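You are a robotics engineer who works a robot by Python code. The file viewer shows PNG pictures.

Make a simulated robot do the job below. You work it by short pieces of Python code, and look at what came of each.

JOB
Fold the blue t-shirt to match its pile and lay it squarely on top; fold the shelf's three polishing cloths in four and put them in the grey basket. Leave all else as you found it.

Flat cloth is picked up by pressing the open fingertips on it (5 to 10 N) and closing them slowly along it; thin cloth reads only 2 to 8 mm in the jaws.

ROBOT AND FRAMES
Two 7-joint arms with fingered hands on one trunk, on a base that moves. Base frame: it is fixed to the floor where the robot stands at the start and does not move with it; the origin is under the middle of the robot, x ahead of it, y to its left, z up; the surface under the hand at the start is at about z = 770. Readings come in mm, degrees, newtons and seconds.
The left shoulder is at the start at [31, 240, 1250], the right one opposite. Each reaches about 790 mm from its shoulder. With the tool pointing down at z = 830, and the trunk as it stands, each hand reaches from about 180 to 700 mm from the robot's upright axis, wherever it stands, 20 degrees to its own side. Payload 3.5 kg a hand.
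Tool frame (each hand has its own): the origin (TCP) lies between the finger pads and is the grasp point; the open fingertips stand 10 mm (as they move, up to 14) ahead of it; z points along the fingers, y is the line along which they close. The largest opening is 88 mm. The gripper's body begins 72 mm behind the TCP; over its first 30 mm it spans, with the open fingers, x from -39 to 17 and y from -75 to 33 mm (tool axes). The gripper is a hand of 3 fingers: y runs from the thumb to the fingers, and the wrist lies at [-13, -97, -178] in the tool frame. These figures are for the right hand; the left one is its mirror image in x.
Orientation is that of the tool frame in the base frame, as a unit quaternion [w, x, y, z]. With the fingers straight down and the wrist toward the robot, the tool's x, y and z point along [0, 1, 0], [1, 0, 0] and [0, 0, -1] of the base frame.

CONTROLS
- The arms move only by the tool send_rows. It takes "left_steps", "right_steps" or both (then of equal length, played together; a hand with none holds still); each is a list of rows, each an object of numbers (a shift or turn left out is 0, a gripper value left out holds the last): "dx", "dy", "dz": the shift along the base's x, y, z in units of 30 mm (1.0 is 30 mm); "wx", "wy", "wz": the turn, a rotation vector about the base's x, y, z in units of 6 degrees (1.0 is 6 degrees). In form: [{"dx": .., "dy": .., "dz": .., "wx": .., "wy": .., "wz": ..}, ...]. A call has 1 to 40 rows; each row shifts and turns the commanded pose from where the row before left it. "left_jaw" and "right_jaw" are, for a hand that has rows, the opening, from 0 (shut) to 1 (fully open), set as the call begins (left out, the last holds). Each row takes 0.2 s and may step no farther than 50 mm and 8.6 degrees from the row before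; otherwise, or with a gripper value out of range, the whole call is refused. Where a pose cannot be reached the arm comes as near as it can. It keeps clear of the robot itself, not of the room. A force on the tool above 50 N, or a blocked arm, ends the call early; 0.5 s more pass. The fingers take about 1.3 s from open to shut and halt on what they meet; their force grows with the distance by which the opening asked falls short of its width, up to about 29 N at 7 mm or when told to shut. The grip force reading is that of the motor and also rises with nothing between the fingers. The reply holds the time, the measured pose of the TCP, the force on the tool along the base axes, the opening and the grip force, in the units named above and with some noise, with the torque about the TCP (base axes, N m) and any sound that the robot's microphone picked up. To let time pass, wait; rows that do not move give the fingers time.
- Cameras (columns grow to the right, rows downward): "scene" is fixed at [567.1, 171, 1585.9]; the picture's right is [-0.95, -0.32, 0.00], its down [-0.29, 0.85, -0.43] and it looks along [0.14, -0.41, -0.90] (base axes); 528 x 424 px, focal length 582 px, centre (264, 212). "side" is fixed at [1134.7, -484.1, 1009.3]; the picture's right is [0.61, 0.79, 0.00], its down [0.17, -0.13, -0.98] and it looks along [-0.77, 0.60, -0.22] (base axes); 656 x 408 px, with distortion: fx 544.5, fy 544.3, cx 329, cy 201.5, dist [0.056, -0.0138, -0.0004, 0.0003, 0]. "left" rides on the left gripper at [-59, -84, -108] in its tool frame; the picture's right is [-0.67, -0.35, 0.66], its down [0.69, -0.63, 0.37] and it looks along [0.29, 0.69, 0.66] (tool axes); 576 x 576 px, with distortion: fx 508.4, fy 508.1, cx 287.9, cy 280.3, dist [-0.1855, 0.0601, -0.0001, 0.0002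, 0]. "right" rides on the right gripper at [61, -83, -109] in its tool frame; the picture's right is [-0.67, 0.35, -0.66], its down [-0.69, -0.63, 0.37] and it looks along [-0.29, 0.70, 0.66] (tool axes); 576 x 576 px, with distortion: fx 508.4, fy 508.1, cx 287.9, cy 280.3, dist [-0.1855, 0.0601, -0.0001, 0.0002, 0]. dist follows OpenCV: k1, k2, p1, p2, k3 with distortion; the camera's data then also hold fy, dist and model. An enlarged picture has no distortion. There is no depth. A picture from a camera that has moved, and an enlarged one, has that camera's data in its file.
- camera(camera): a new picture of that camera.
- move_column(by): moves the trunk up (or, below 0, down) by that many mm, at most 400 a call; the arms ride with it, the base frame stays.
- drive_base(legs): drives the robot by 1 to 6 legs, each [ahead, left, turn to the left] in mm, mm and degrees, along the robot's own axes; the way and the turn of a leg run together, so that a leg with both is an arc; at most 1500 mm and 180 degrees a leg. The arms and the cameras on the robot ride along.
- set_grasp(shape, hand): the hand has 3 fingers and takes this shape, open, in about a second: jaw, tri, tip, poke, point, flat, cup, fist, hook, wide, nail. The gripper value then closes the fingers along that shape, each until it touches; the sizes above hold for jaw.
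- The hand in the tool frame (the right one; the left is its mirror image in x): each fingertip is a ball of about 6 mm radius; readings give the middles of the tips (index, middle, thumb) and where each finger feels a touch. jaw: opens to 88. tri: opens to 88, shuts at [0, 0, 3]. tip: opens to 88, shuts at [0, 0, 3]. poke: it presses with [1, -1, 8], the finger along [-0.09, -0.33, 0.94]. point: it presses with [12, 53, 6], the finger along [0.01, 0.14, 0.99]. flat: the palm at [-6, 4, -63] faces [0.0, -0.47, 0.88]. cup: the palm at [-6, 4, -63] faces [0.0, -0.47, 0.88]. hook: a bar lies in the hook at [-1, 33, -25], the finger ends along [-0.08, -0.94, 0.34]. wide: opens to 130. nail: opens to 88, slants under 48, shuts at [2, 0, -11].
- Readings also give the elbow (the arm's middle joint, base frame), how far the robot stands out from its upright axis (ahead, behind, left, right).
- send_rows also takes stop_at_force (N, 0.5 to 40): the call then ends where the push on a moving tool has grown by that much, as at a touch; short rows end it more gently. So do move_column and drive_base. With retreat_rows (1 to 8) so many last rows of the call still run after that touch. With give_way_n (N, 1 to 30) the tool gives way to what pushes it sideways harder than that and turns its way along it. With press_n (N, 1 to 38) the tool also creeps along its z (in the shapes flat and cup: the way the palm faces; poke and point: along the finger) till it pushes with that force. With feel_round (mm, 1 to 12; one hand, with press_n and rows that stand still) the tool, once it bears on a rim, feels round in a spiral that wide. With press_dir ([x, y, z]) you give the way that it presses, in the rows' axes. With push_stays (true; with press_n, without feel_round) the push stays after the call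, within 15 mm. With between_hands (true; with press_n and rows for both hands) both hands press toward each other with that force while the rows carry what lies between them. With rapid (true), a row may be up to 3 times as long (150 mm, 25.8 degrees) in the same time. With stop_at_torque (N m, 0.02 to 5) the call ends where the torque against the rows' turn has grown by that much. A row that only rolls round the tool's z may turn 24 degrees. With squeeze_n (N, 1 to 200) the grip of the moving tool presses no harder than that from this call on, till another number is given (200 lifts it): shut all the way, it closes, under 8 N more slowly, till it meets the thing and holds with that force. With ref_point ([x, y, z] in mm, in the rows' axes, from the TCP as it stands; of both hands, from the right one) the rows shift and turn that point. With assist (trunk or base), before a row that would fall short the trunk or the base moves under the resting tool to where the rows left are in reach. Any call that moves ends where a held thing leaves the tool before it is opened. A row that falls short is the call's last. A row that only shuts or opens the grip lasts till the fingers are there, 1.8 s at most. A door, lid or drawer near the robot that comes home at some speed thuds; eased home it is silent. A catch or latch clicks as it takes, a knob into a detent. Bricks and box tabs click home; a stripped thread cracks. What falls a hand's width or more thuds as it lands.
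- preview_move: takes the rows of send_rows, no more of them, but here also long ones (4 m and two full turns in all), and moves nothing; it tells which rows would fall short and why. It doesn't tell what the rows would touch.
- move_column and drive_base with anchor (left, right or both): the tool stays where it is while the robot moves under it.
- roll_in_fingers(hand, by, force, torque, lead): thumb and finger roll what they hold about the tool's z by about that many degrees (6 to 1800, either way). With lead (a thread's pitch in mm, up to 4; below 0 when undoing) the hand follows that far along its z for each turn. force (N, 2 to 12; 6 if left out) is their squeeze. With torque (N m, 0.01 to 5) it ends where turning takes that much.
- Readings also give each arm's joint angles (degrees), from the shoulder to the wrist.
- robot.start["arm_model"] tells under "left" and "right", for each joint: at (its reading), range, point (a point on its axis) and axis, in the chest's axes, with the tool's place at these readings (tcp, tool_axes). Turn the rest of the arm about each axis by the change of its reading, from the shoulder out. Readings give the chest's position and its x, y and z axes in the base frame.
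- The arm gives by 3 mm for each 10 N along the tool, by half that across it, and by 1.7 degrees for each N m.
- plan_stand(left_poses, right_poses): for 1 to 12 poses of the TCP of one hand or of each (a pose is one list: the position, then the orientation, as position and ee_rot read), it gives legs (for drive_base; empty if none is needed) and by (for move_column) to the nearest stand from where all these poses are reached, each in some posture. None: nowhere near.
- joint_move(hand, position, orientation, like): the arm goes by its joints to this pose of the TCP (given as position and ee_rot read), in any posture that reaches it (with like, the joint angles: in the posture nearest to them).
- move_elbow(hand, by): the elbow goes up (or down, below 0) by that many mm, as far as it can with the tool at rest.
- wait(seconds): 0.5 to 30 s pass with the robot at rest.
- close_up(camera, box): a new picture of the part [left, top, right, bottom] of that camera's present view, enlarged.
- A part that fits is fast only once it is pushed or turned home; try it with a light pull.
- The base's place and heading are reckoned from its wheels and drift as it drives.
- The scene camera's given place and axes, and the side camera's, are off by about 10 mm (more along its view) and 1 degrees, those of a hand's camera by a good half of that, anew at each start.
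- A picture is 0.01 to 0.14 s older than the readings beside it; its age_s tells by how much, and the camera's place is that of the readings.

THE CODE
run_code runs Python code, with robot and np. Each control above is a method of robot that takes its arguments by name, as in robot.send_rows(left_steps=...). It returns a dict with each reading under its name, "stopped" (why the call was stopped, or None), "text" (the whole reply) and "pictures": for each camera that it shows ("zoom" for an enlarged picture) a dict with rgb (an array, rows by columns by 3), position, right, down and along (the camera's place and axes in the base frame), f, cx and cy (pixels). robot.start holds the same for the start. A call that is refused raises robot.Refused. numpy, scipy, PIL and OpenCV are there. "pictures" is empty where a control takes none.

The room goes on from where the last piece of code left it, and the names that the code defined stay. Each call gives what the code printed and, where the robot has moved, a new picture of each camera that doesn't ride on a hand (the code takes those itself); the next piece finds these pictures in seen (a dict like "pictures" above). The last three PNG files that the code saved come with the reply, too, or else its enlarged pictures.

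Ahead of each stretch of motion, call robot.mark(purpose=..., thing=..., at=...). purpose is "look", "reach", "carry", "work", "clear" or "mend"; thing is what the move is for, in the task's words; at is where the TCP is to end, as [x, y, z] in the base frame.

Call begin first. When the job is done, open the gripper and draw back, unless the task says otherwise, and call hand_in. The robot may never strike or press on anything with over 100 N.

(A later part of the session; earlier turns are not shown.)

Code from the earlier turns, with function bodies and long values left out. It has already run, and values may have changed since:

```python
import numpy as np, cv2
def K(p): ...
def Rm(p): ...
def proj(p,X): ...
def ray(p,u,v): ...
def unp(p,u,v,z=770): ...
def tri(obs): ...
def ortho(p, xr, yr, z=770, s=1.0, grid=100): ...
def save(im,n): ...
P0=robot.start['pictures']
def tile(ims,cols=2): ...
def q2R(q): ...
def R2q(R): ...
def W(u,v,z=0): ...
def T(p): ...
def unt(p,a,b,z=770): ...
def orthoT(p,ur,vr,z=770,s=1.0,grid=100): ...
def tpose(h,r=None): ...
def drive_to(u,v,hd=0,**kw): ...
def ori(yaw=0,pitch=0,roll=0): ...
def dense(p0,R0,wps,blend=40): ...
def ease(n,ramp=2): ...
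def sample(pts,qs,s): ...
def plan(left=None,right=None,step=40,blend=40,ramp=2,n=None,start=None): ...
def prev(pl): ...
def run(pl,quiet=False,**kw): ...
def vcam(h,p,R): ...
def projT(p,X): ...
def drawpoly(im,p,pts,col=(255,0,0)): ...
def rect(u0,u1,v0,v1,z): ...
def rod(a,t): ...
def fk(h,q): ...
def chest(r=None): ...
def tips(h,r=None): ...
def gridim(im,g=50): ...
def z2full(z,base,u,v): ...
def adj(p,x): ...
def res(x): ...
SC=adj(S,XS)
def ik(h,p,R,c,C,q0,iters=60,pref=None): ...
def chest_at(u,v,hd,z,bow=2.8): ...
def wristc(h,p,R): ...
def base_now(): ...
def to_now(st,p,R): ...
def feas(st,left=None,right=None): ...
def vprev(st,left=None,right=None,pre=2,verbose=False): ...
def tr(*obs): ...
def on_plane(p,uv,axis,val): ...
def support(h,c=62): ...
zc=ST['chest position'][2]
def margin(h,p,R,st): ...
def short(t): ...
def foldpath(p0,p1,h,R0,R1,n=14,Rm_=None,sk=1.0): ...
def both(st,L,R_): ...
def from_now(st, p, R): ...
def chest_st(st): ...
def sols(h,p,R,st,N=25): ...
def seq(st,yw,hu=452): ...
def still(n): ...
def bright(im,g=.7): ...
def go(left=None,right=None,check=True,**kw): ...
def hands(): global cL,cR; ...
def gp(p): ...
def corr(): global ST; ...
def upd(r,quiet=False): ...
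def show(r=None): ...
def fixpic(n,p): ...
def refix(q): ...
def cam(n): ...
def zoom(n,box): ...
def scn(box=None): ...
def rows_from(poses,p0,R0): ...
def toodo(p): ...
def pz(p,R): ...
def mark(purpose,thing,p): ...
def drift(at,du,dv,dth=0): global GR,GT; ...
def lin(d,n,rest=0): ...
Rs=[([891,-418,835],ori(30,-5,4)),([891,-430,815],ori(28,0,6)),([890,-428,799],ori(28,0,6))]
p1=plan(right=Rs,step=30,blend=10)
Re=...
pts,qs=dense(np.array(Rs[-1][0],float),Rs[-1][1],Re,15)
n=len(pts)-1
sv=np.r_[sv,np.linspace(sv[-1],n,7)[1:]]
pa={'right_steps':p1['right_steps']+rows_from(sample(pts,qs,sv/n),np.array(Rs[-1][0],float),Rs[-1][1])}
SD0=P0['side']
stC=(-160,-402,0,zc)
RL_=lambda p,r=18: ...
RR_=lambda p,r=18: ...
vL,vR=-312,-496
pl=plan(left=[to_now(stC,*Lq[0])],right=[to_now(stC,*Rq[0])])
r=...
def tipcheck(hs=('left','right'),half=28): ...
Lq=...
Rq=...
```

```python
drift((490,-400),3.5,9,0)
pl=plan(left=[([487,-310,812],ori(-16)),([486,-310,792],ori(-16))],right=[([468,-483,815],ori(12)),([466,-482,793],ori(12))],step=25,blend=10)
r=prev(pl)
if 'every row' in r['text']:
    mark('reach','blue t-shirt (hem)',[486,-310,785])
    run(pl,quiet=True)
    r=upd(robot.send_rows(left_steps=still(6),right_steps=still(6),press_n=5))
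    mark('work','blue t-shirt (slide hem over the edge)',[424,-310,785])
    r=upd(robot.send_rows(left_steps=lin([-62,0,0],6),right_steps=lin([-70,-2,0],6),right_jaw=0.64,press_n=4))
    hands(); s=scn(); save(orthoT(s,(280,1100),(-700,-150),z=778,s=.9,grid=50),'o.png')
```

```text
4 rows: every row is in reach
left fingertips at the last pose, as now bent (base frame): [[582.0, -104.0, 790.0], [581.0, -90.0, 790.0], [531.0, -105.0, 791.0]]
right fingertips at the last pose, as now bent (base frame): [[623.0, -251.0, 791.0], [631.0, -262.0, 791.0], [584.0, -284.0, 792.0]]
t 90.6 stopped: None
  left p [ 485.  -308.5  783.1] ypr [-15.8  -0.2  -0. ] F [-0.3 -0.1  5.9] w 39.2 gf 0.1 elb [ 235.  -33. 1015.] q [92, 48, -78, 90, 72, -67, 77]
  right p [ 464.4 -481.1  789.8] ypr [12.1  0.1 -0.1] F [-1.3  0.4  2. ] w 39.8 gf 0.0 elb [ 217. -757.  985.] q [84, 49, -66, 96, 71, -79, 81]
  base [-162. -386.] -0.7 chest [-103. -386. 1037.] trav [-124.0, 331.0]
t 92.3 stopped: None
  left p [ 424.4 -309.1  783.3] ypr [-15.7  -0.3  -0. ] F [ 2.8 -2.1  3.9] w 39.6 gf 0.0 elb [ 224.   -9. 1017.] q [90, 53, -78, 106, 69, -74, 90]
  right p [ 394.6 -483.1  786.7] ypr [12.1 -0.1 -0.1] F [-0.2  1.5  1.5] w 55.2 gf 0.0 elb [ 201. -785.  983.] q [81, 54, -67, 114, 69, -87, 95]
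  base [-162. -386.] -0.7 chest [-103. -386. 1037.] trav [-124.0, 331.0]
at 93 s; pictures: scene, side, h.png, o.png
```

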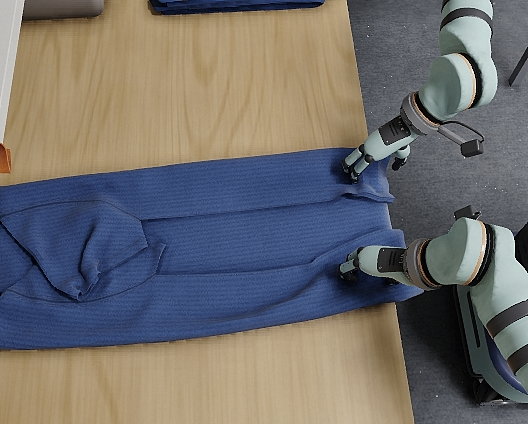

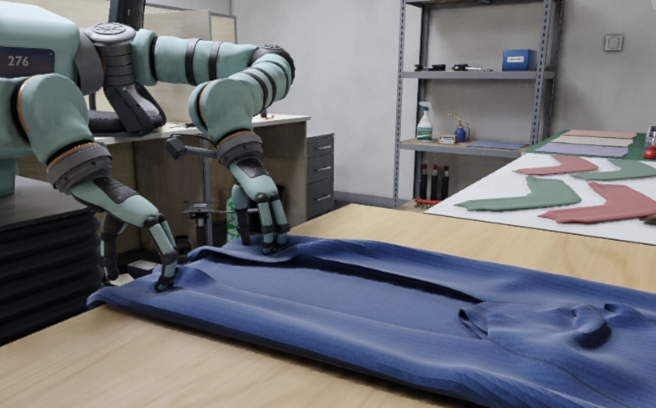

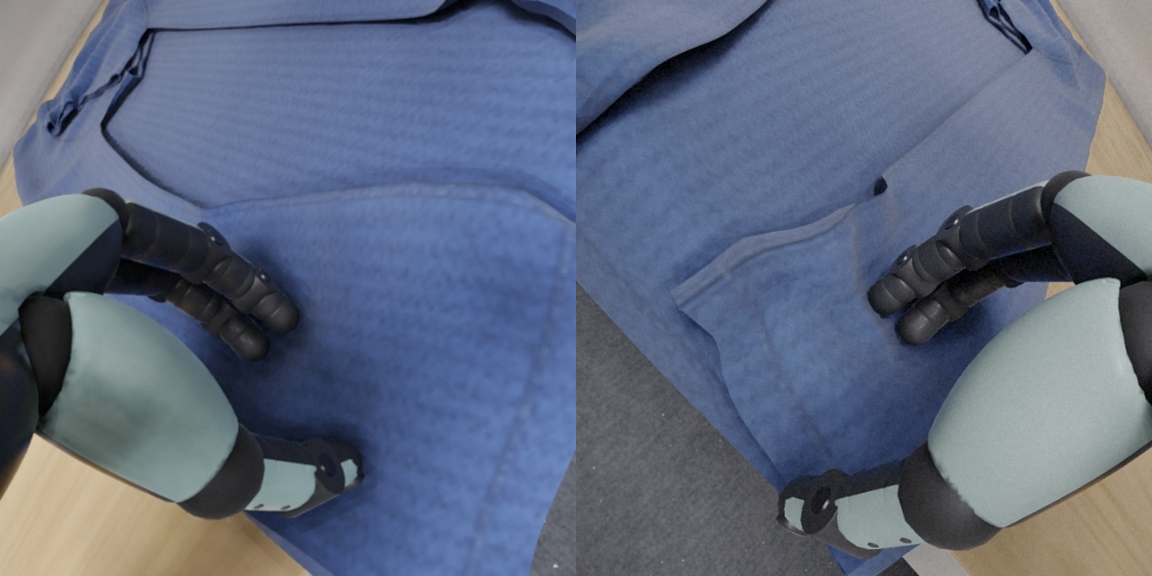

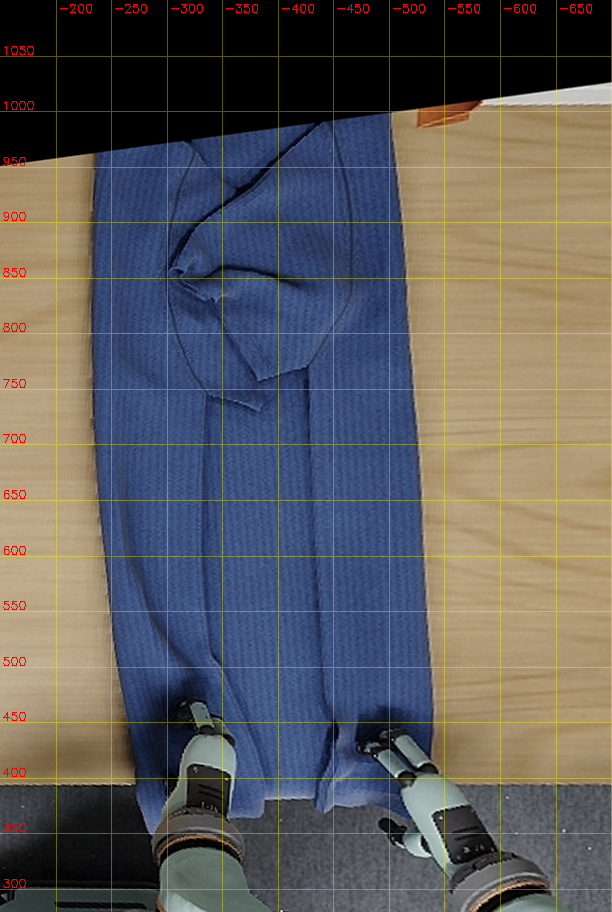

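```python
vL,vR=-308,-505
pl=plan(left=[([420,vL,815],ori(-14,-4,-2)),([350,vL,830],RL_(-35)),([295,vL,785],RL_(-70))],right=[([392,-486,818],ori(11,-4,2)),([340,vR+6,830],RR_(-35)),([295,vR,785],RR_(-70))],step=38,blend=25)
r=prev(pl)
if 'every row' in r['text']:
    mark('reach','blue t-shirt (hem)',[368,vL,774])
    a={k:v[:2] for k,v in pl.items()}; b={k:v[2:] for k,v in pl.items()}
    run(pl,left_jaw=0.45,right_jaw=0.64)
    hands(); s=scn(); save(orthoT(s,(280,600),(-600,-200),z=770,s=.5,grid=50),'o.png')
    z=zoom('side',[60,220,260,345]); save(bright(z['rgb']),'z.png')
```

```text
14 rows: every row is in reach
left fingertips at the last pose, as now bent (base frame): [[393.0, -178.0, 806.0], [390.0, -163.0, 805.0], [374.0, -179.0, 756.0]]
right fingertips at the last pose, as now bent (base frame): [[468.0, -346.0, 816.0], [476.0, -357.0, 815.0], [448.0, -360.0, 751.0]]
t 96.7 stopped: None
  left p [ 294.2 -307.1  782.3] ypr [ -0.4 -69.8 -17.5] F [-2.8 -3.4  0.3] w 39.8 gf 0.0 elb [124.  27. 854.] q [52, 49, -92, 123, -42, -107, 148]
  right p [ 295.2 -503.9  785.2] ypr [ -0.8 -70.   18.8] F [0.8 2.8 5.1] w 55.2 gf 0.0 elb [  59. -838.  848.] q [39, 55, -78, 124, -55, -90, 144]
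  base [-162. -386.] -0.7 chest [-104. -386. 1038.] trav [-124.0, 331.0]
at 97 s; pictures: scene, side, h.png, o.png, z.png
```

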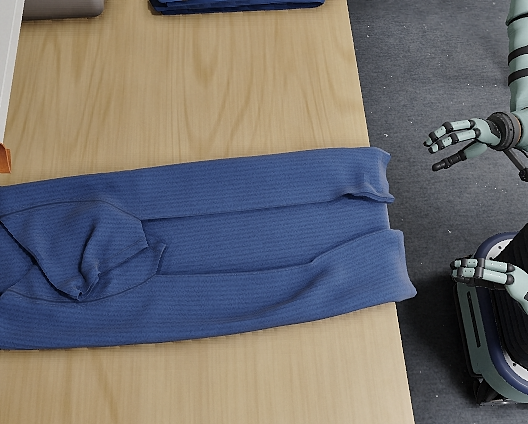

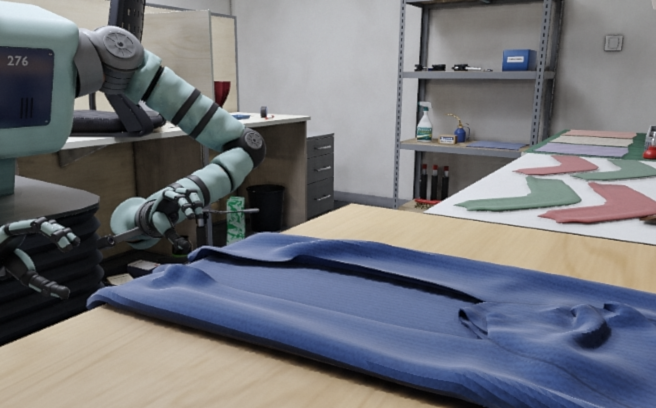

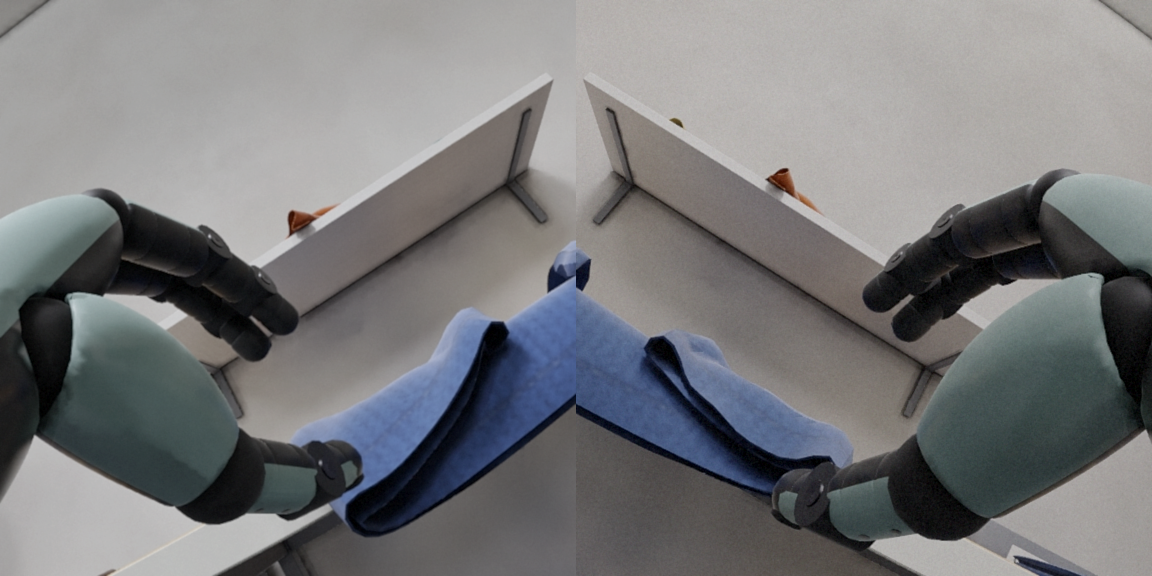

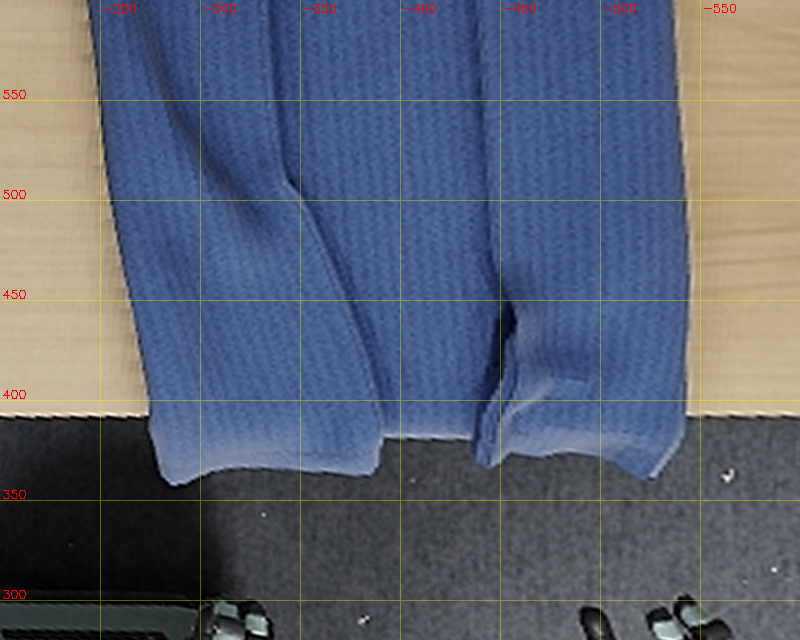

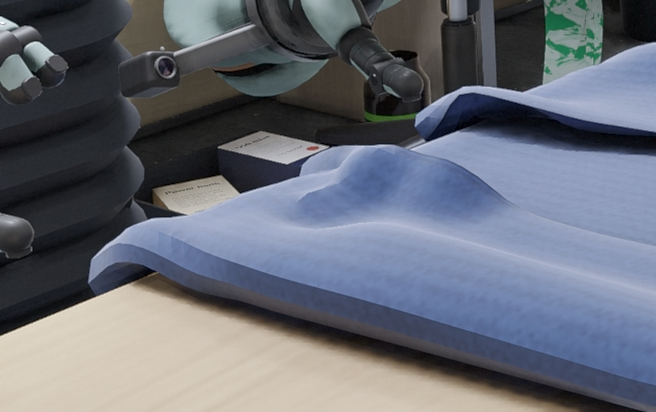

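```python
a=zoom('left',[300,280,576,556]); b=zoom('right',[0,300,276,576]); c=scn([360,135,430,191]); d=scn([365,255,435,311])
save(tile([gridim(bright(x['rgb'])) for x in (a,b,c,d)]),'z.png')
def tri_line(p1,a1,b1,p2,a2,b2):
    n1=np.cross(T(ray(p1,*a1)),T(ray(p1,*b1))); n2=np.cross(T(ray(p2,*a2)),T(ray(p2,*b2))); return n1,n2
for uv in [(380,533),(450,487),(520,441),(576,400)]: print('L',[on_plane(cL,uv,0,u).round(0) for u in (355,365,375)])
for uv in [(0,410),(100,455),(195,497)]: print('R',[on_plane(cR,uv,0,u).round(0) for u in (355,365,375)])
print('table top edge/bottom',on_plane(cL,(110,575),0,392).round(0),on_plane(cL,(215,575),0,392).round(0))
print(tips('left').round(0),tips('right').round(0))
```

```text
L [array([ 355., -294.,  728.]), array([ 365., -293.,  727.]), array([ 375., -291.,  726.])]
L [array([ 355., -326.,  729.]), array([ 365., -326.,  728.]), array([ 375., -325.,  728.])]
L [array([ 355., -357.,  730.]), array([ 365., -358.,  729.]), array([ 375., -359.,  728.])]
L [array([ 355., -382.,  731.]), array([ 365., -385.,  730.]), array([ 375., -388.,  729.])]
R [array([ 355., -429.,  732.]), array([ 365., -426.,  731.]), array([ 375., -423.,  730.])]
R [array([ 355., -469.,  738.]), array([ 365., -468.,  737.]), array([ 375., -468.,  737.])]
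R [array([ 355., -508.,  742.]), array([ 365., -509.,  742.]), array([ 375., -510.,  742.])]
table top edge/bottom [ 392. -154.  767.] [ 392. -209.  743.]
[[ 305. -313.  806.]
 [ 309. -300.  804.]
 [ 287. -308.  756.]] [[ 308. -499.  816.]
 [ 313. -512.  815.]
 [ 286. -503.  751.]]
at 97 s; pictures: z.png
```

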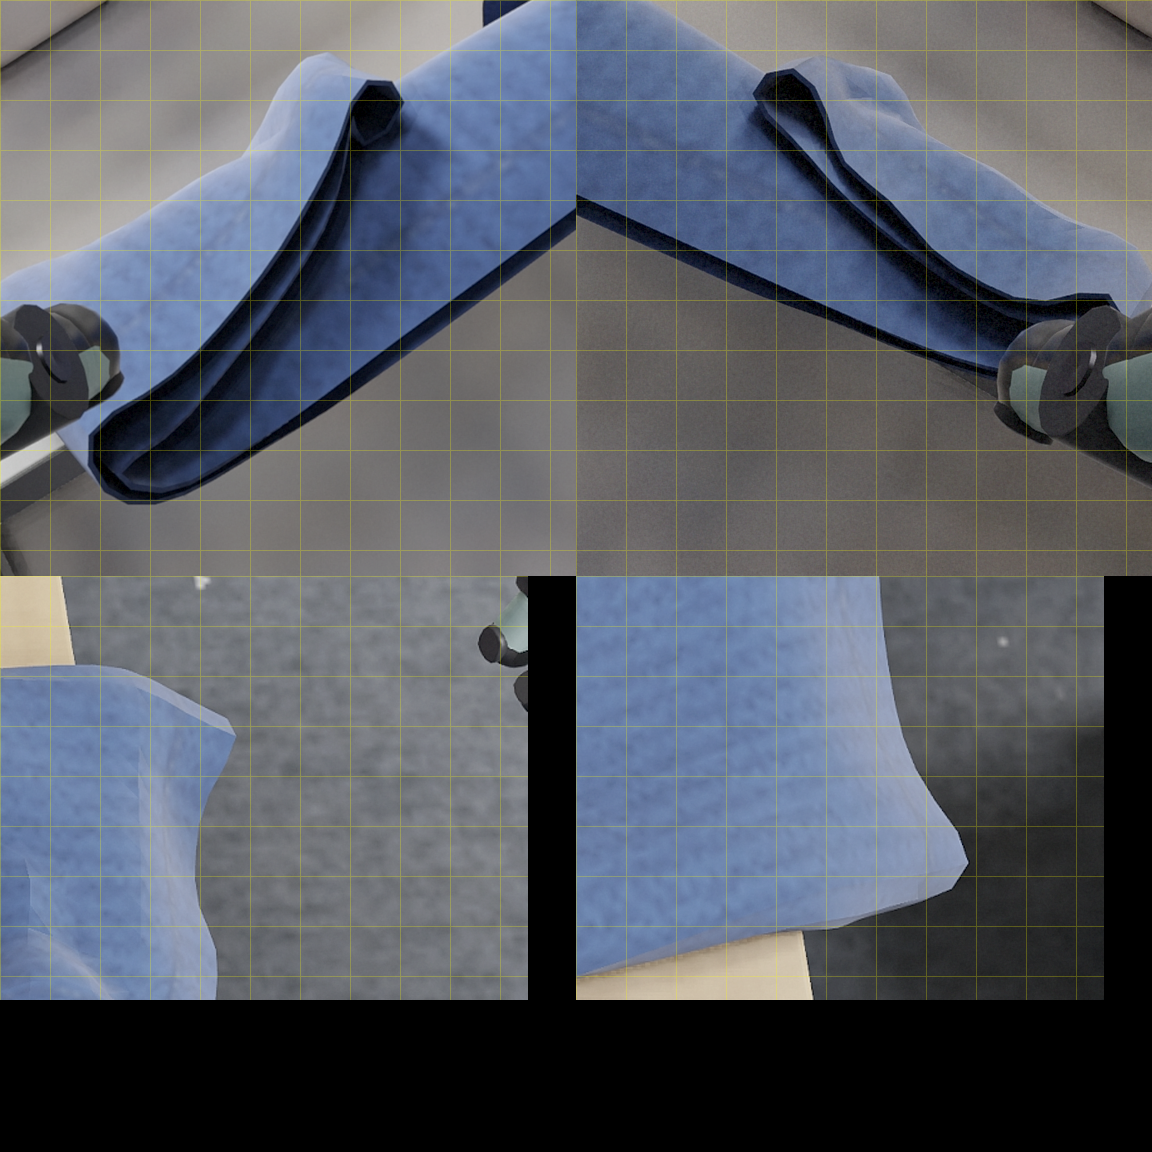

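```python
vL,vR=-306,-508
pl=plan(left=[([312,vL,765],RL_(-87)),([335,vL,763],RL_(-88)),([374,vL,763],RL_(-88))],right=[([312,vR,768],RR_(-87)),([335,vR,768],RR_(-88)),([376,vR,768],RR_(-88))],step=20,blend=10)
r=prev(pl)
if 'every row' in r['text']:
    mark('reach','blue t-shirt (hem)',[374,vL,763])
    run(pl,left_jaw=1,right_jaw=1)
    print(tips('left').round(0),tips('right').round(0))
    hands(); z=zoom('side',[60,220,260,345]); save(bright(z['rgb']),'z.png')
```

```text
10 rows: every row is in reach
left fingertips at the last pose, as now bent (base frame): [[458.0, -148.0, 789.0], [456.0, -134.0, 789.0], [454.0, -144.0, 736.0]]
right fingertips at the last pose, as now bent (base frame): [[534.0, -323.0, 802.0], [543.0, -333.0, 802.0], [535.0, -328.0, 733.0]]
t 99.1 stopped: None
  left p [ 374.  -306.6  763.4] ypr [ -6.2 -87.9 -12.1] F [-2.7 -2.4 -0.6] w 82.0 gf 0.0 elb [144. -12. 842.] q [55, 41, -89, 93, -55, -108, 166]
  right p [ 375.8 -508.5  768. ] ypr [ 10.3 -88.2   7.8] F [-1.1  2.6  2. ] w 82.7 gf 0.1 elb [  91. -794.  828.] q [44, 45, -74, 95, -71, -93, 164]
  base [-162. -386.] -0.7 chest [-104. -386. 1038.] trav [-124.0, 331.0]
[[ 377. -312.  810.]
 [ 382. -299.  813.]
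 [ 373. -307.  712.]] [[ 378. -503.  817.]
 [ 383. -517.  817.]
 [ 375. -508.  718.]]
at 99 s; pictures: scene, side, h.png, z.png
```

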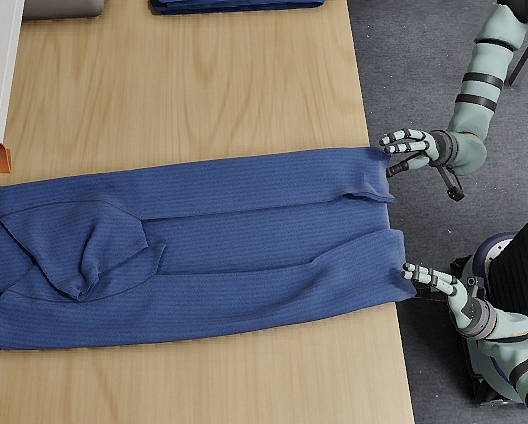

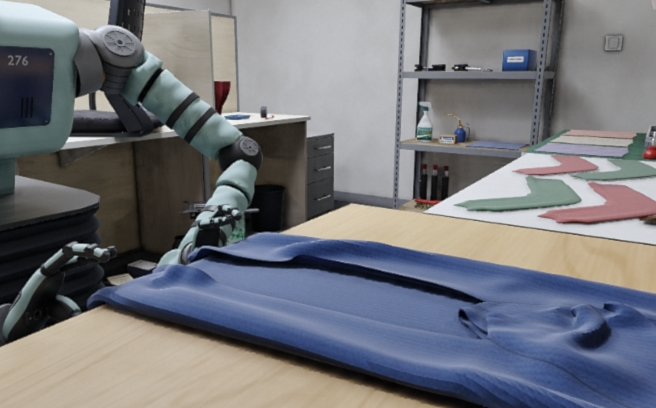

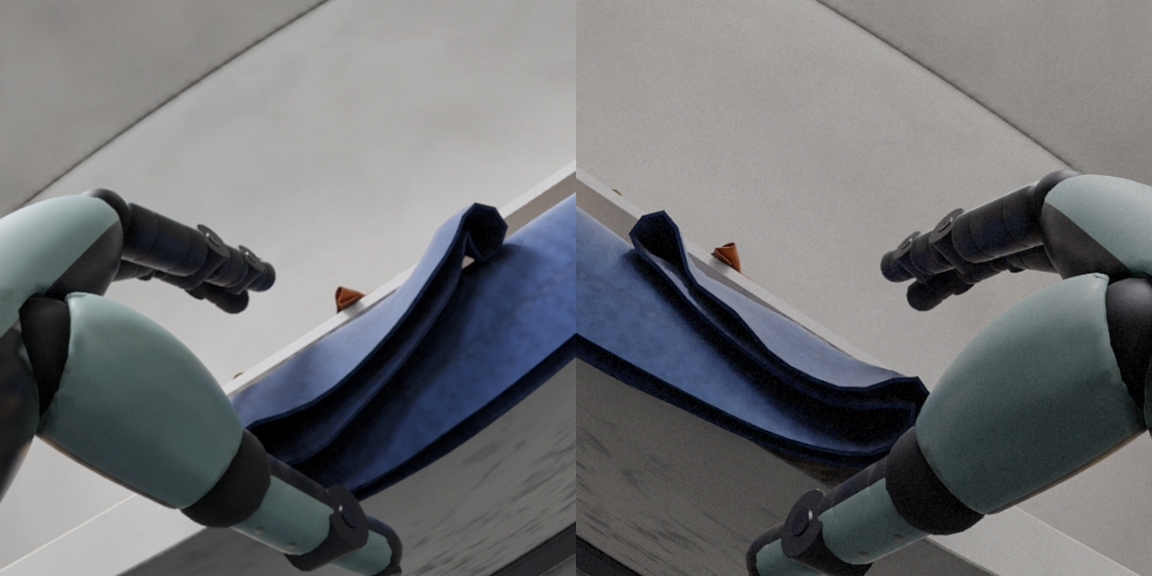

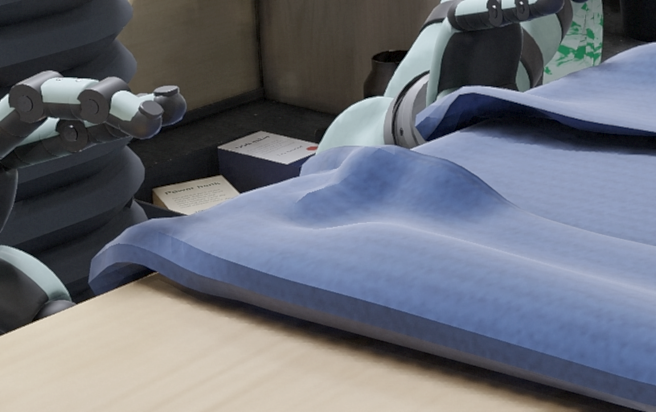

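```python
for uv,z in [((368,497),728.5),((430,465),728),((500,412),728),((570,355),728.5)]: print('L',on_plane(cL,uv,2,z).round(0))
for uv,z in [((20,368),737),((120,425),739),((200,460),741),((270,470),742)]: print('R',on_plane(cR,uv,2,z).round(0))
print('slab bottom edge',on_plane(cL,(95,575),2,743).round(0),on_plane(cL,(190,515),2,743).round(0),on_plane(cR,(470,575),2,743).round(0),on_plane(cR,(375,527),2,743).round(0))
```

```text
L [ 396. -305.  728.]
L [ 398. -325.  728.]
L [ 392. -349.  728.]
L [ 386. -372.  728.]
R [ 400. -443.  737.]
R [ 400. -476.  739.]
R [ 395. -501.  741.]
R [ 377. -517.  742.]
slab bottom edge [ 383. -219.  743.] [ 377. -260.  743.] [ 376. -585.  743.] [ 378. -552.  743.]
at 99 s; pictures: none, as the robot has not moved
```

```python
print(T(a['position']).round(1),T(cL['position']).round(1),T(b['position']).round(1),T(cR['position']).round(1))
def elev(p,uv):
    r=T(ray(p,*uv)); return np.degrees(np.arctan2(r[2],r[0]))
def planeview(p,u,vr,zr,s=.4):
    vs=np.arange(vr[1],vr[0],-s); zs=np.arange(zr[1],zr[0],-s); V,Z=np.meshgrid(vs,zs)
    uv=projT(p,np.stack([np.full(V.size,u),V.ravel(),Z.ravel()],1)).reshape(V.shape+(2,)).astype(np.float32)
    im=cv2.remap(np.ascontiguousarray(p['rgb']),uv[...,0],uv[...,1],cv2.INTER_CUBIC); im=bright(im).copy()
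    for z in np.arange(np.ceil(zr[0]/20)*20,zr[1],20):
        r=int((zr[1]-z)/s); cv2.line(im,(0,r),(im.shape[1],r),(255,255,0),1); cv2.putText(im,str(int(z)),(2,r-2),0,.4,(255,0,0),1)
    for v in np.arange(np.ceil(vr[0]/50)*50,vr[1],50):
        c=int((vr[1]-v)/s); cv2.line(im,(c,0),(c,im.shape[0]),(255,255,0),1); cv2.putText(im,str(int(v)),(c+2,12),0,.4,(255,0,0),1)
    return im
save(np.vstack([np.hstack([planeview(p,380,(-450,-170),(690,810)),planeview(q,380,(-640,-360),(690,810))]) for p,q in ((a,b),(cL,cR))]),'z.png')
tipcheck()
```

```text
[ 152.6 -329.1  745.3] [ 250.5 -327.4  684.1] [ 151.9 -480.7  748.1] [ 251.1 -485.8  688. ]
at 99 s; pictures: z.png, tc.png
```

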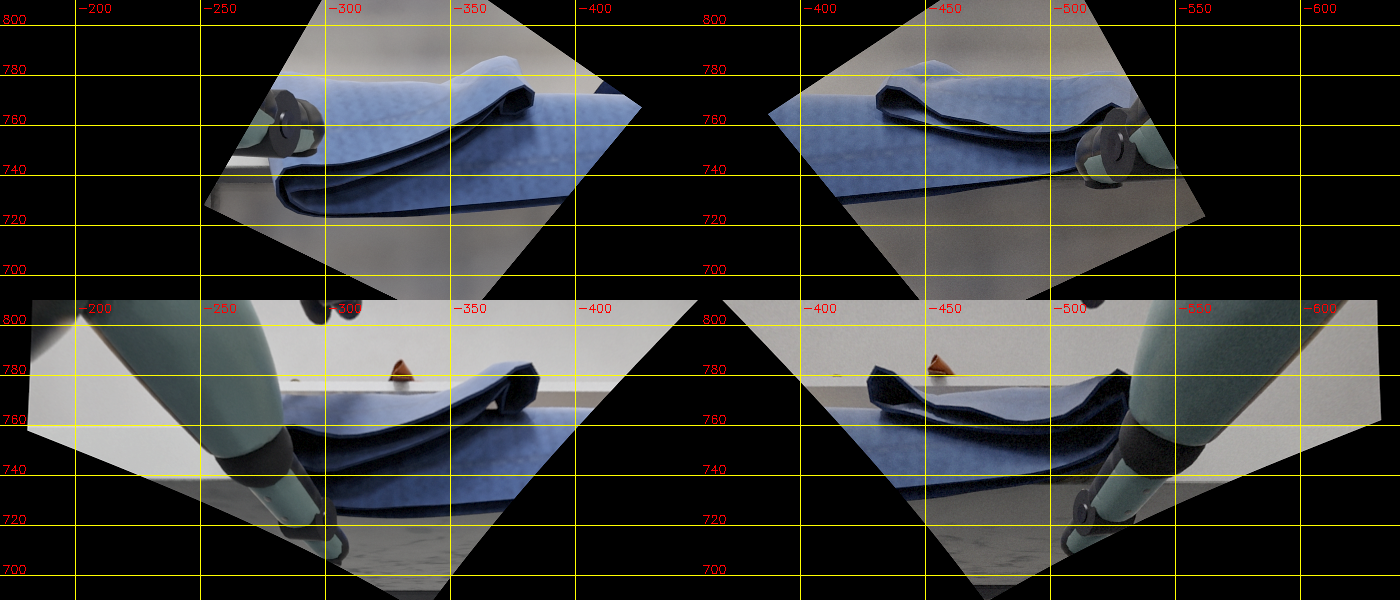

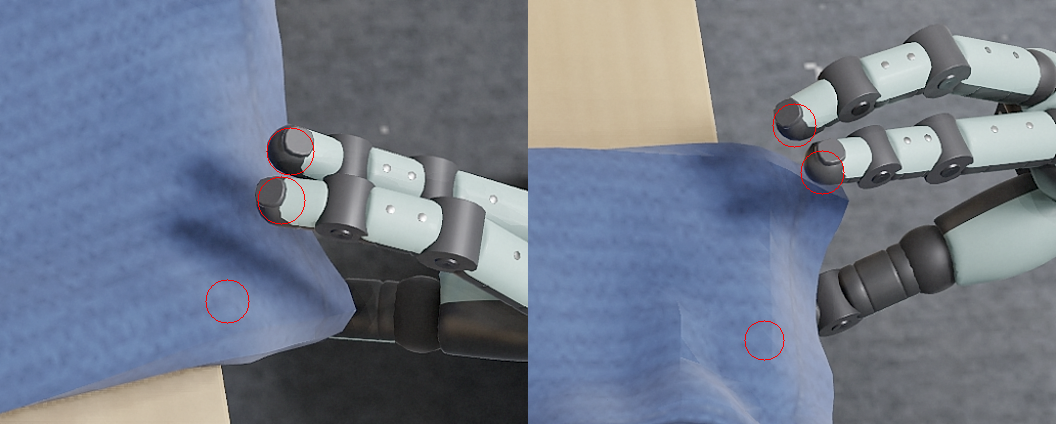

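```python
RLg,RRg=tpose('left')[1],tpose('right')[1]
L_=[([383,vL,762],RLg),([392,vL,763],RLg),([394,vL,769],RLg),([392,vL,777],RLg),([387,vL,785],RLg),([383,vL,792],RLg),([381,vL,797],RLg)]
R_=[([381,vR,768],RRg),([386,vR,769],RRg),([387,vR,774],RRg),([386,vR,780],RRg),([384,vR,787],RRg),([383,vR,793],RRg),([382,vR,798],RRg)]
mark('reach','blue t-shirt (hem)',[381,vL,780])
r=go(L_,R_)
print(tips('left').round(0),tips('right').round(0))
hands()
```

```text
t 100.9 stopped: None
  left p [ 381.3 -305.4  796.8] ypr [-11.1 -87.9  -7.2] F [-2.9 -2.5 -1.8] w 82.0 gf 0.0 elb [151.   0. 860.] q [58, 44, -88, 100, -53, -105, 161]
  right p [ 382.2 -507.7  798.1] ypr [  8.2 -88.1   9.9] F [0.3 2.3 0.7] w 82.7 gf 0.1 elb [ 100. -804.  843.] q [47, 48, -74, 101, -68, -91, 160]
  base [-162. -386.] -0.7 chest [-104. -386. 1038.] trav [-124.0, 331.0]
[[ 384. -311.  843.]
 [ 389. -298.  846.]
 [ 381. -306.  746.]] [[ 384. -502.  847.]
 [ 389. -516.  847.]
 [ 382. -507.  748.]]
at 101 s; pictures: scene, side, h.png
```

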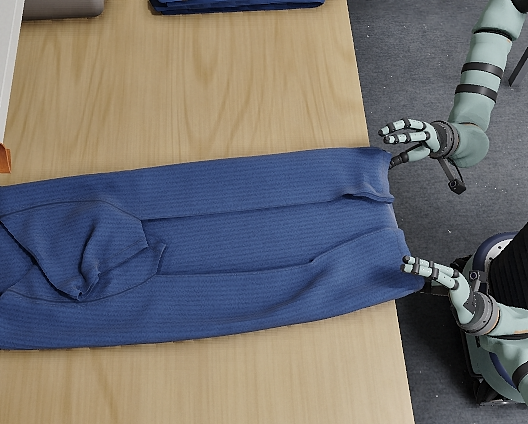

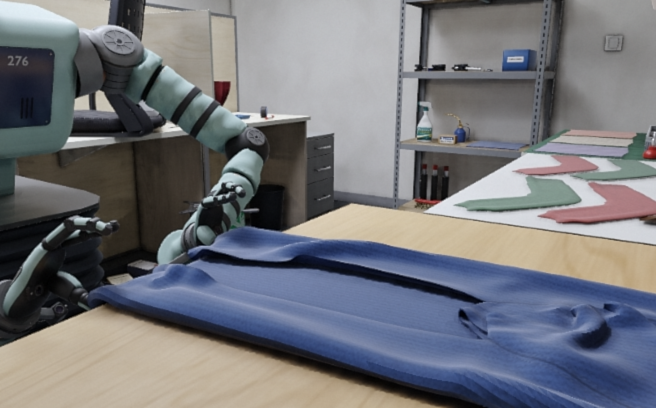

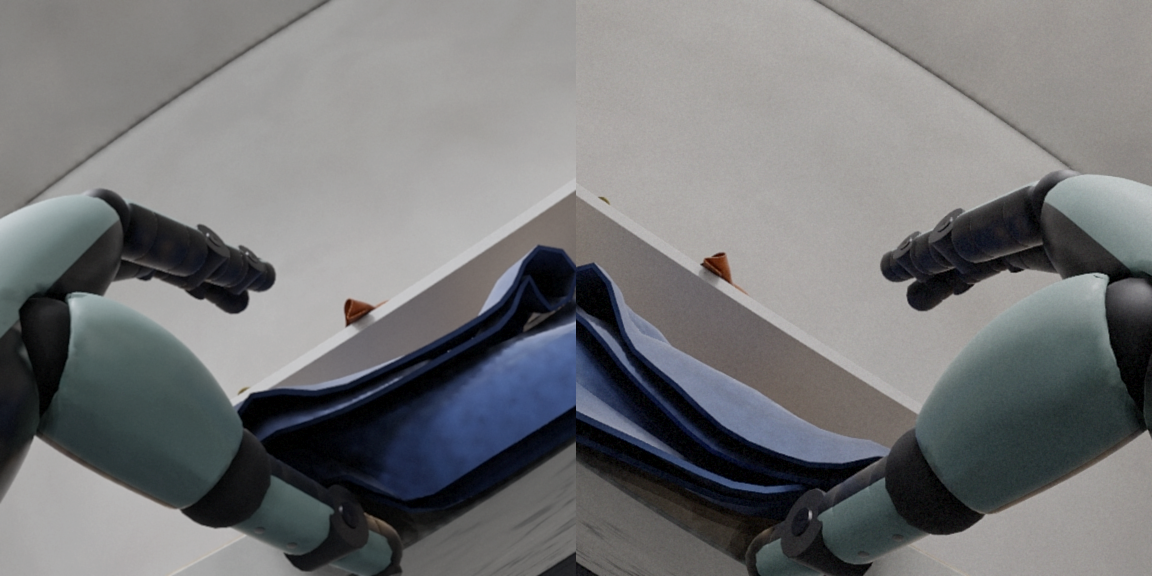

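```python
mark('work','blue t-shirt (grip hem)',[381,vL,783])
r=upd(robot.send_rows(left_steps=lin([0,0,-14],5,2),right_steps=lin([0,0,-15],5,2),left_jaw=0,right_jaw=0,squeeze_n=25))
hands()
def pair(path,vl,vr,roll=18):
    return [([p[0],vl+(p[3] if len(p)>3 else 0),p[1]],RL_(p[2],roll)) for p in path],[([p[0],vr+(p[3] if len(p)>3 else 0),p[1]],RR_(p[2],roll)) for p in path]
L_,R_=pair([(365,830,-72),(378,920,-42),(378,1020,-22),(335,1090,-14)],vL,vR)
pl=plan(left=L_,right=R_,step=30,blend=40); r=prev(pl)
```

```text
t 102.9 stopped: None
  left p [ 380.8 -305.8  782.8] ypr [-11.1 -87.9  -7.2] F [-2.8 -4.   0.5] w 46.5 gf 0.1 elb [151.  -5. 854.] q [58, 43, -89, 97, -53, -106, 163]
  right p [ 382.1 -508.3  783.1] ypr [  8.2 -88.1   9.9] F [0.1 2.2 1.9] w 37.7 gf 0.1 elb [  98. -799.  836.] q [46, 46, -74, 97, -69, -92, 162]
  base [-162. -386.] -0.7 chest [-103. -386. 1037.] trav [-124.0, 331.0]
18 rows: every row is in reach
left fingertips at the last pose, as now bent (base frame): [[439.0, -156.0, 1093.0], [432.0, -145.0, 1088.0], [396.0, -169.0, 1081.0]]
right fingertips at the last pose, as now bent (base frame): [[510.0, -332.0, 1092.0], [516.0, -344.0, 1088.0], [479.0, -350.0, 1083.0]]
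at 103 s; pictures: scene, side, h.png
```

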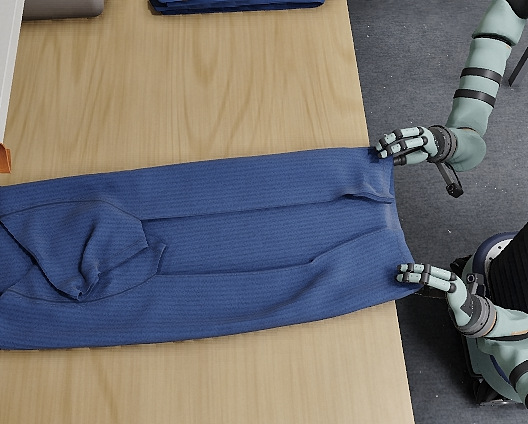

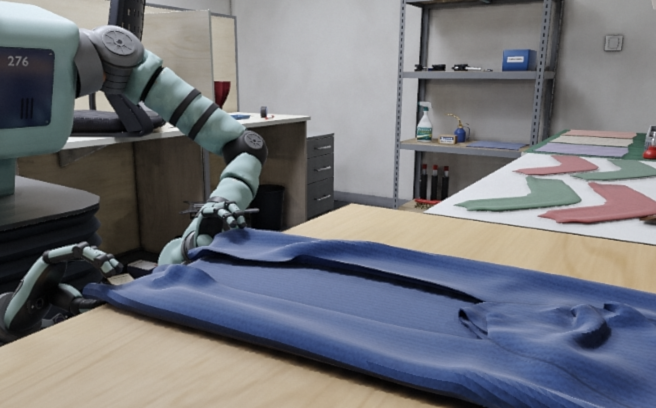

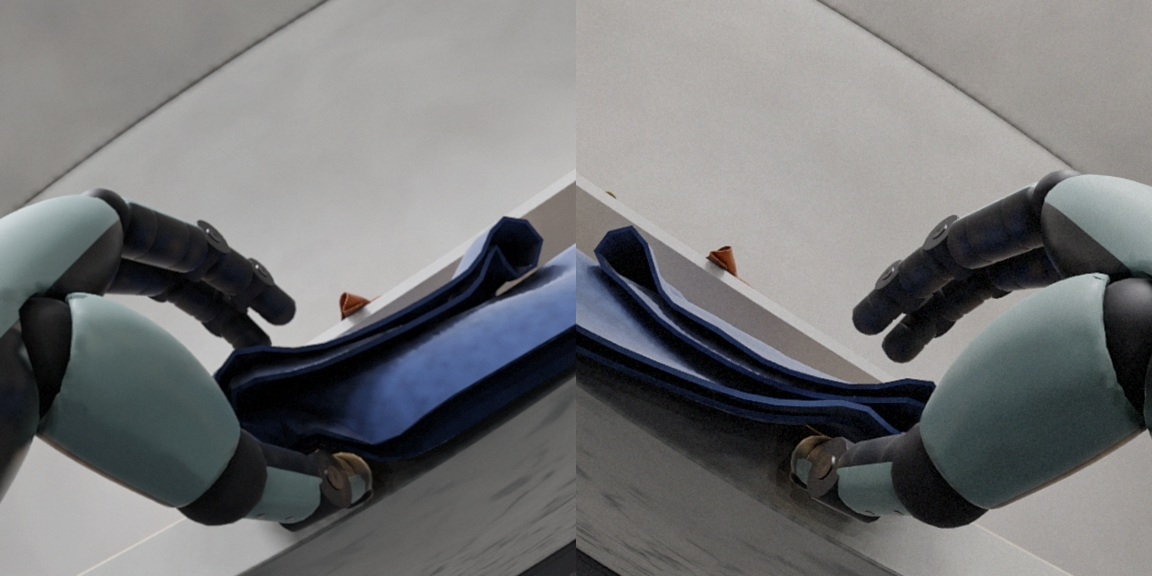

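```python
r=upd(robot.send_rows(left_steps=still(1),right_steps=still(1),left_jaw=0,right_jaw=0))
hands(); print(tips('left').round(0),tips('right').round(0))
```

```text
t 106.3 stopped: None
  left p [ 380.8 -305.8  782.9] ypr [-11.1 -87.9  -7.2] F [-1.7 -1.2  0.1] w 0.0 gf 17.5 elb [151.  -5. 854.] q [58, 43, -89, 97, -53, -106, 163]
  right p [ 382.1 -508.3  783.1] ypr [  8.2 -88.1   9.9] F [0.1 2.9 2.4] w 0.0 gf 24.8 elb [  98. -799.  836.] q [46, 46, -74, 97, -69, -92, 162]
  base [-162. -386.] -0.7 chest [-104. -386. 1037.] trav [-124.0, 331.0]
[[ 381. -311.  784.]
 [ 388. -297.  783.]
 [ 383. -307.  773.]] [[ 384. -503.  785.]
 [ 389. -515.  786.]
 [ 386. -508.  773.]]
at 106 s; pictures: scene, side, h.png
```

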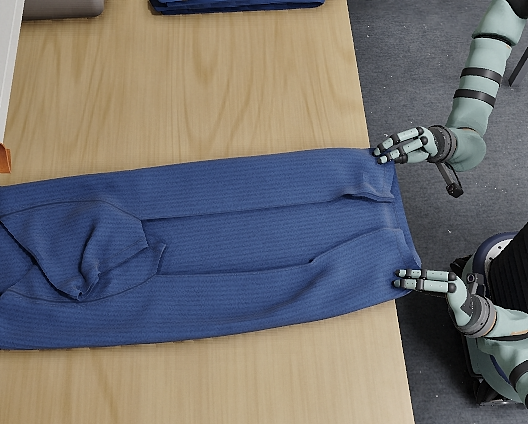

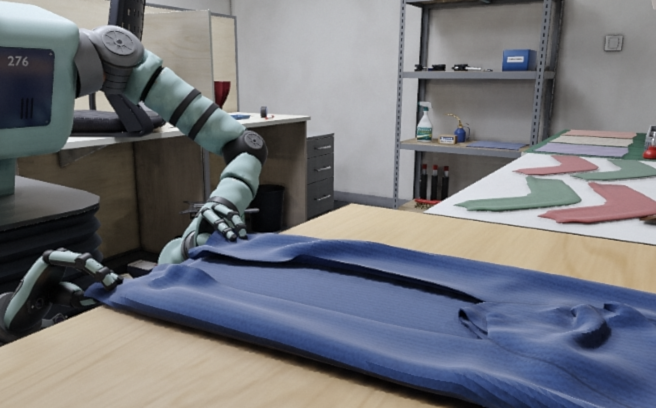

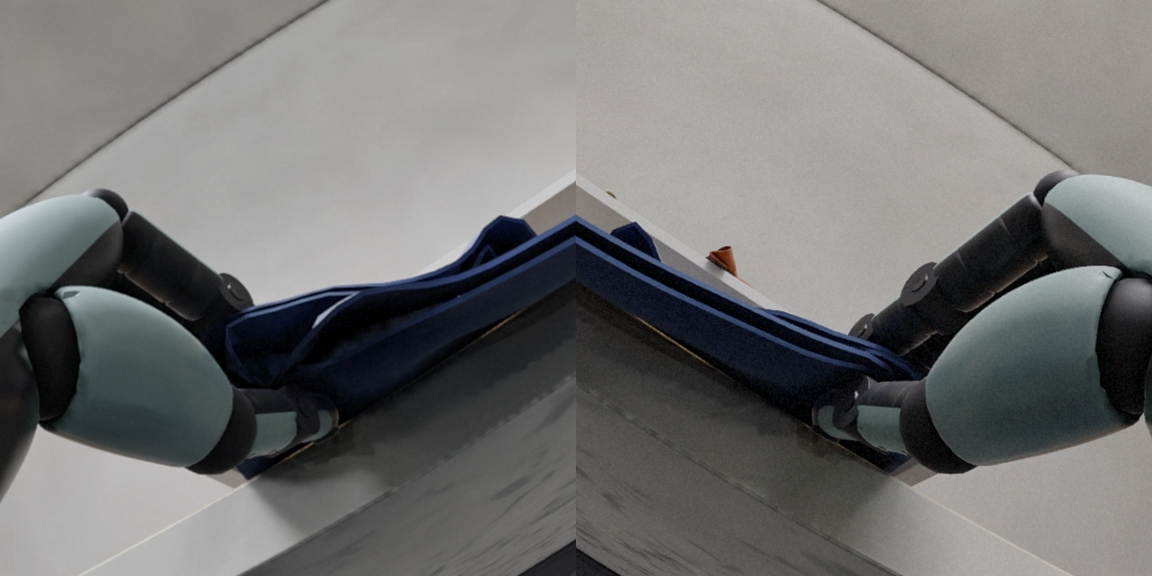

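```python
L_,R_=pair([(362,830,-72,0),(376,920,-42,3),(376,1020,-22,6),(330,1085,-14,8)],vL,vR)
pl=plan(left=L_,right=R_,step=30,blend=40); r=prev(pl)
if 'every row' in r['text']:
    mark('work','blue t-shirt (fold in half)',L_[-1][0])
    run(pl); hands(); s=scn(); save(orthoT(s,(280,1000),(-700,-100),z=778,s=.8,grid=50),'o.png')
```

```text
17 rows: every row is in reach
left fingertips at the last pose, as now bent (base frame): [[414.0, -158.0, 1084.0], [409.0, -146.0, 1078.0], [402.0, -158.0, 1080.0]]
right fingertips at the last pose, as now bent (base frame): [[488.0, -332.0, 1084.0], [495.0, -344.0, 1079.0], [480.0, -341.0, 1079.0]]
t 110.9 stopped: None
  left p [ 330.5 -298.1 1084.7] ypr [  0.3 -14.1 -18.1] F [-0.6 -1.8 -0.3] w 0.0 gf 25.3 elb [ 164.   44. 1147.] q [112, 73, -53, 130, 104, -100, 122]
  right p [ 330.5 -499.4 1084.9] ypr [ -0.  -13.9  18.2] F [-2.5  1.8  1.8] w 0.0 gf 25.1 elb [ 150. -834. 1128.] q [105, 75, -45, 130, 105, -100, 117]
  base [-162. -386.] -0.7 chest [-103. -386. 1037.] trav [-124.0, 331.0]
at 111 s; pictures: scene, side, h.png, o.png
```

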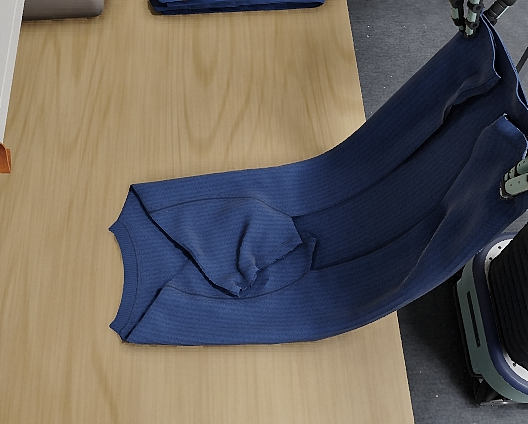

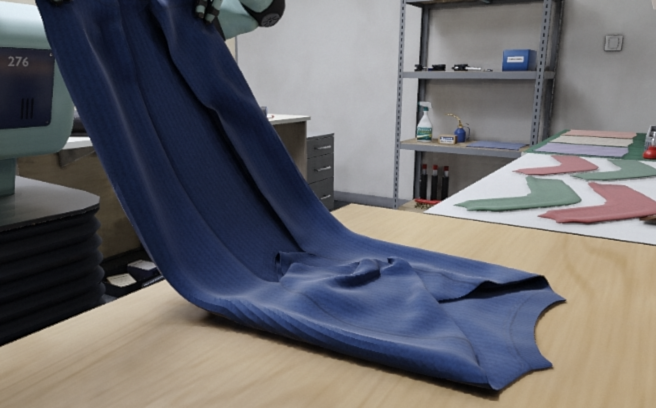

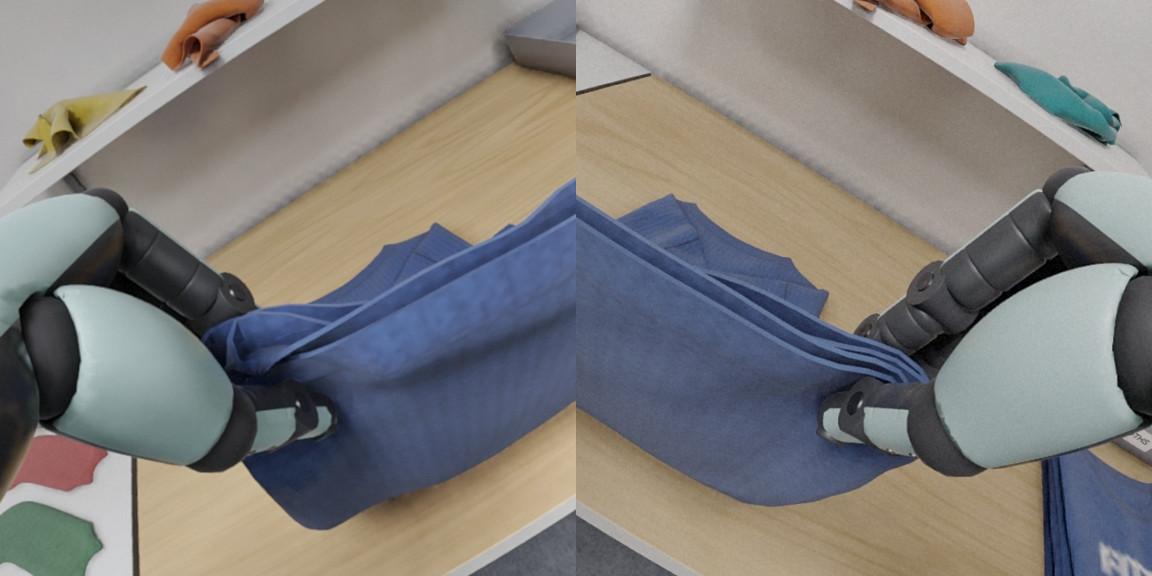

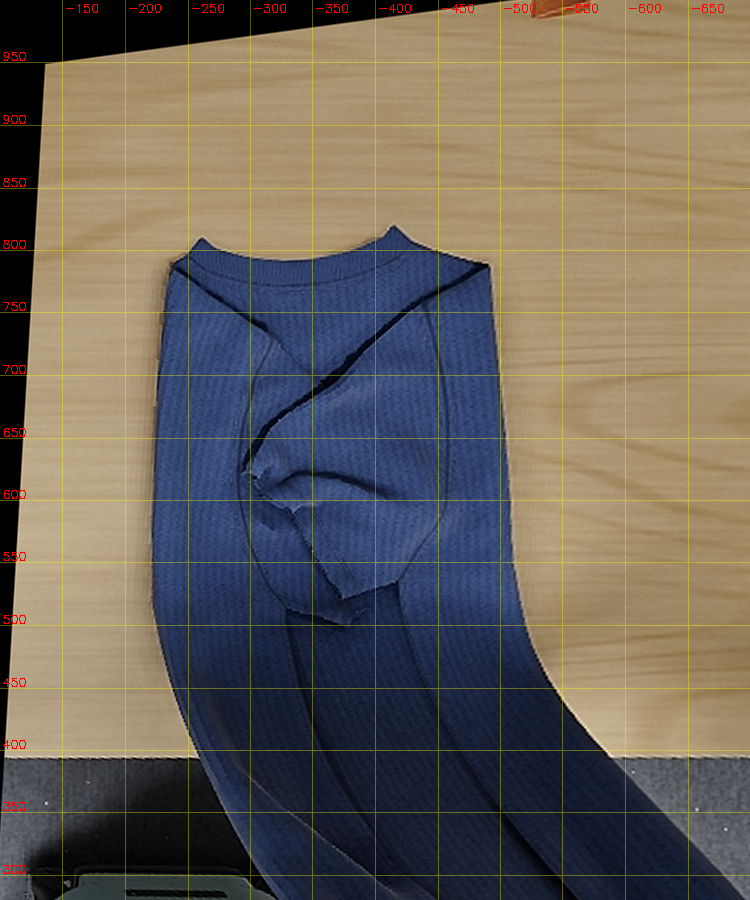

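```python
vL,vR=-284,-486
L_,R_=pair([(322,1012,-6)],vL,vR)
pl=plan(left=L_,right=R_,step=30); r=prev(pl)
stD=(122,-373,0,zc)
L2,R2=pair([(660,968,8),(708,890,22),(733,815,35)],-271,-473)
print(vprev(stD,left=[from_now(stD,*L_[0])]+L2,right=[from_now(stD,*R_[0])]+R2) if False else '')
n0=base_now()
print(vprev(stD,left=[from_now(stD,*L_[0])]+L2,right=[from_now(stD,*R_[0])]+R2))
if 'every row' in r['text']:
    mark('work','blue t-shirt (fold in half)',L2[-1][0])
    run(pl,quiet=True)
    r=drive_to(118,-376,-0.3)
    tipcheck(); hands(); s=scn(); save(orthoT(s,(350,900),(-600,-150),z=778,s=.7,grid=50),'o.png')
```

```text
4 rows: every row is in reach
left fingertips at the last pose, as now bent (base frame): [[400.0, -149.0, 1011.0], [394.0, -137.0, 1006.0], [388.0, -148.0, 1009.0]]
right fingertips at the last pose, as now bent (base frame): [[474.0, -324.0, 1011.0], [481.0, -335.0, 1006.0], [466.0, -332.0, 1007.0]]

every row is in reach
t 114.9 stopped: None
  left p [ 596.5 -268.8 1014. ] ypr [  0.3  -6.2 -17.7] F [ 0.9 -0.9 -0.4] w 0.0 gf 24.8 elb [ 433.   76. 1119.] q [104, 76, -54, 134, 101, -94, 121]
  right p [ 598.  -471.4 1013.4] ypr [ 0.4 -6.1 17.6] F [-1.1  0.1  1. ] w 0.0 gf 24.4 elb [ 445. -815. 1104.] q [100, 72, -50, 133, 102, -99, 122]
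  base [ 117. -373.] -0.1 chest [ 173. -374. 1037.] trav [-124.0, 331.0]
at 116 s; pictures: scene, side, tc.png, h.png, o.png
```

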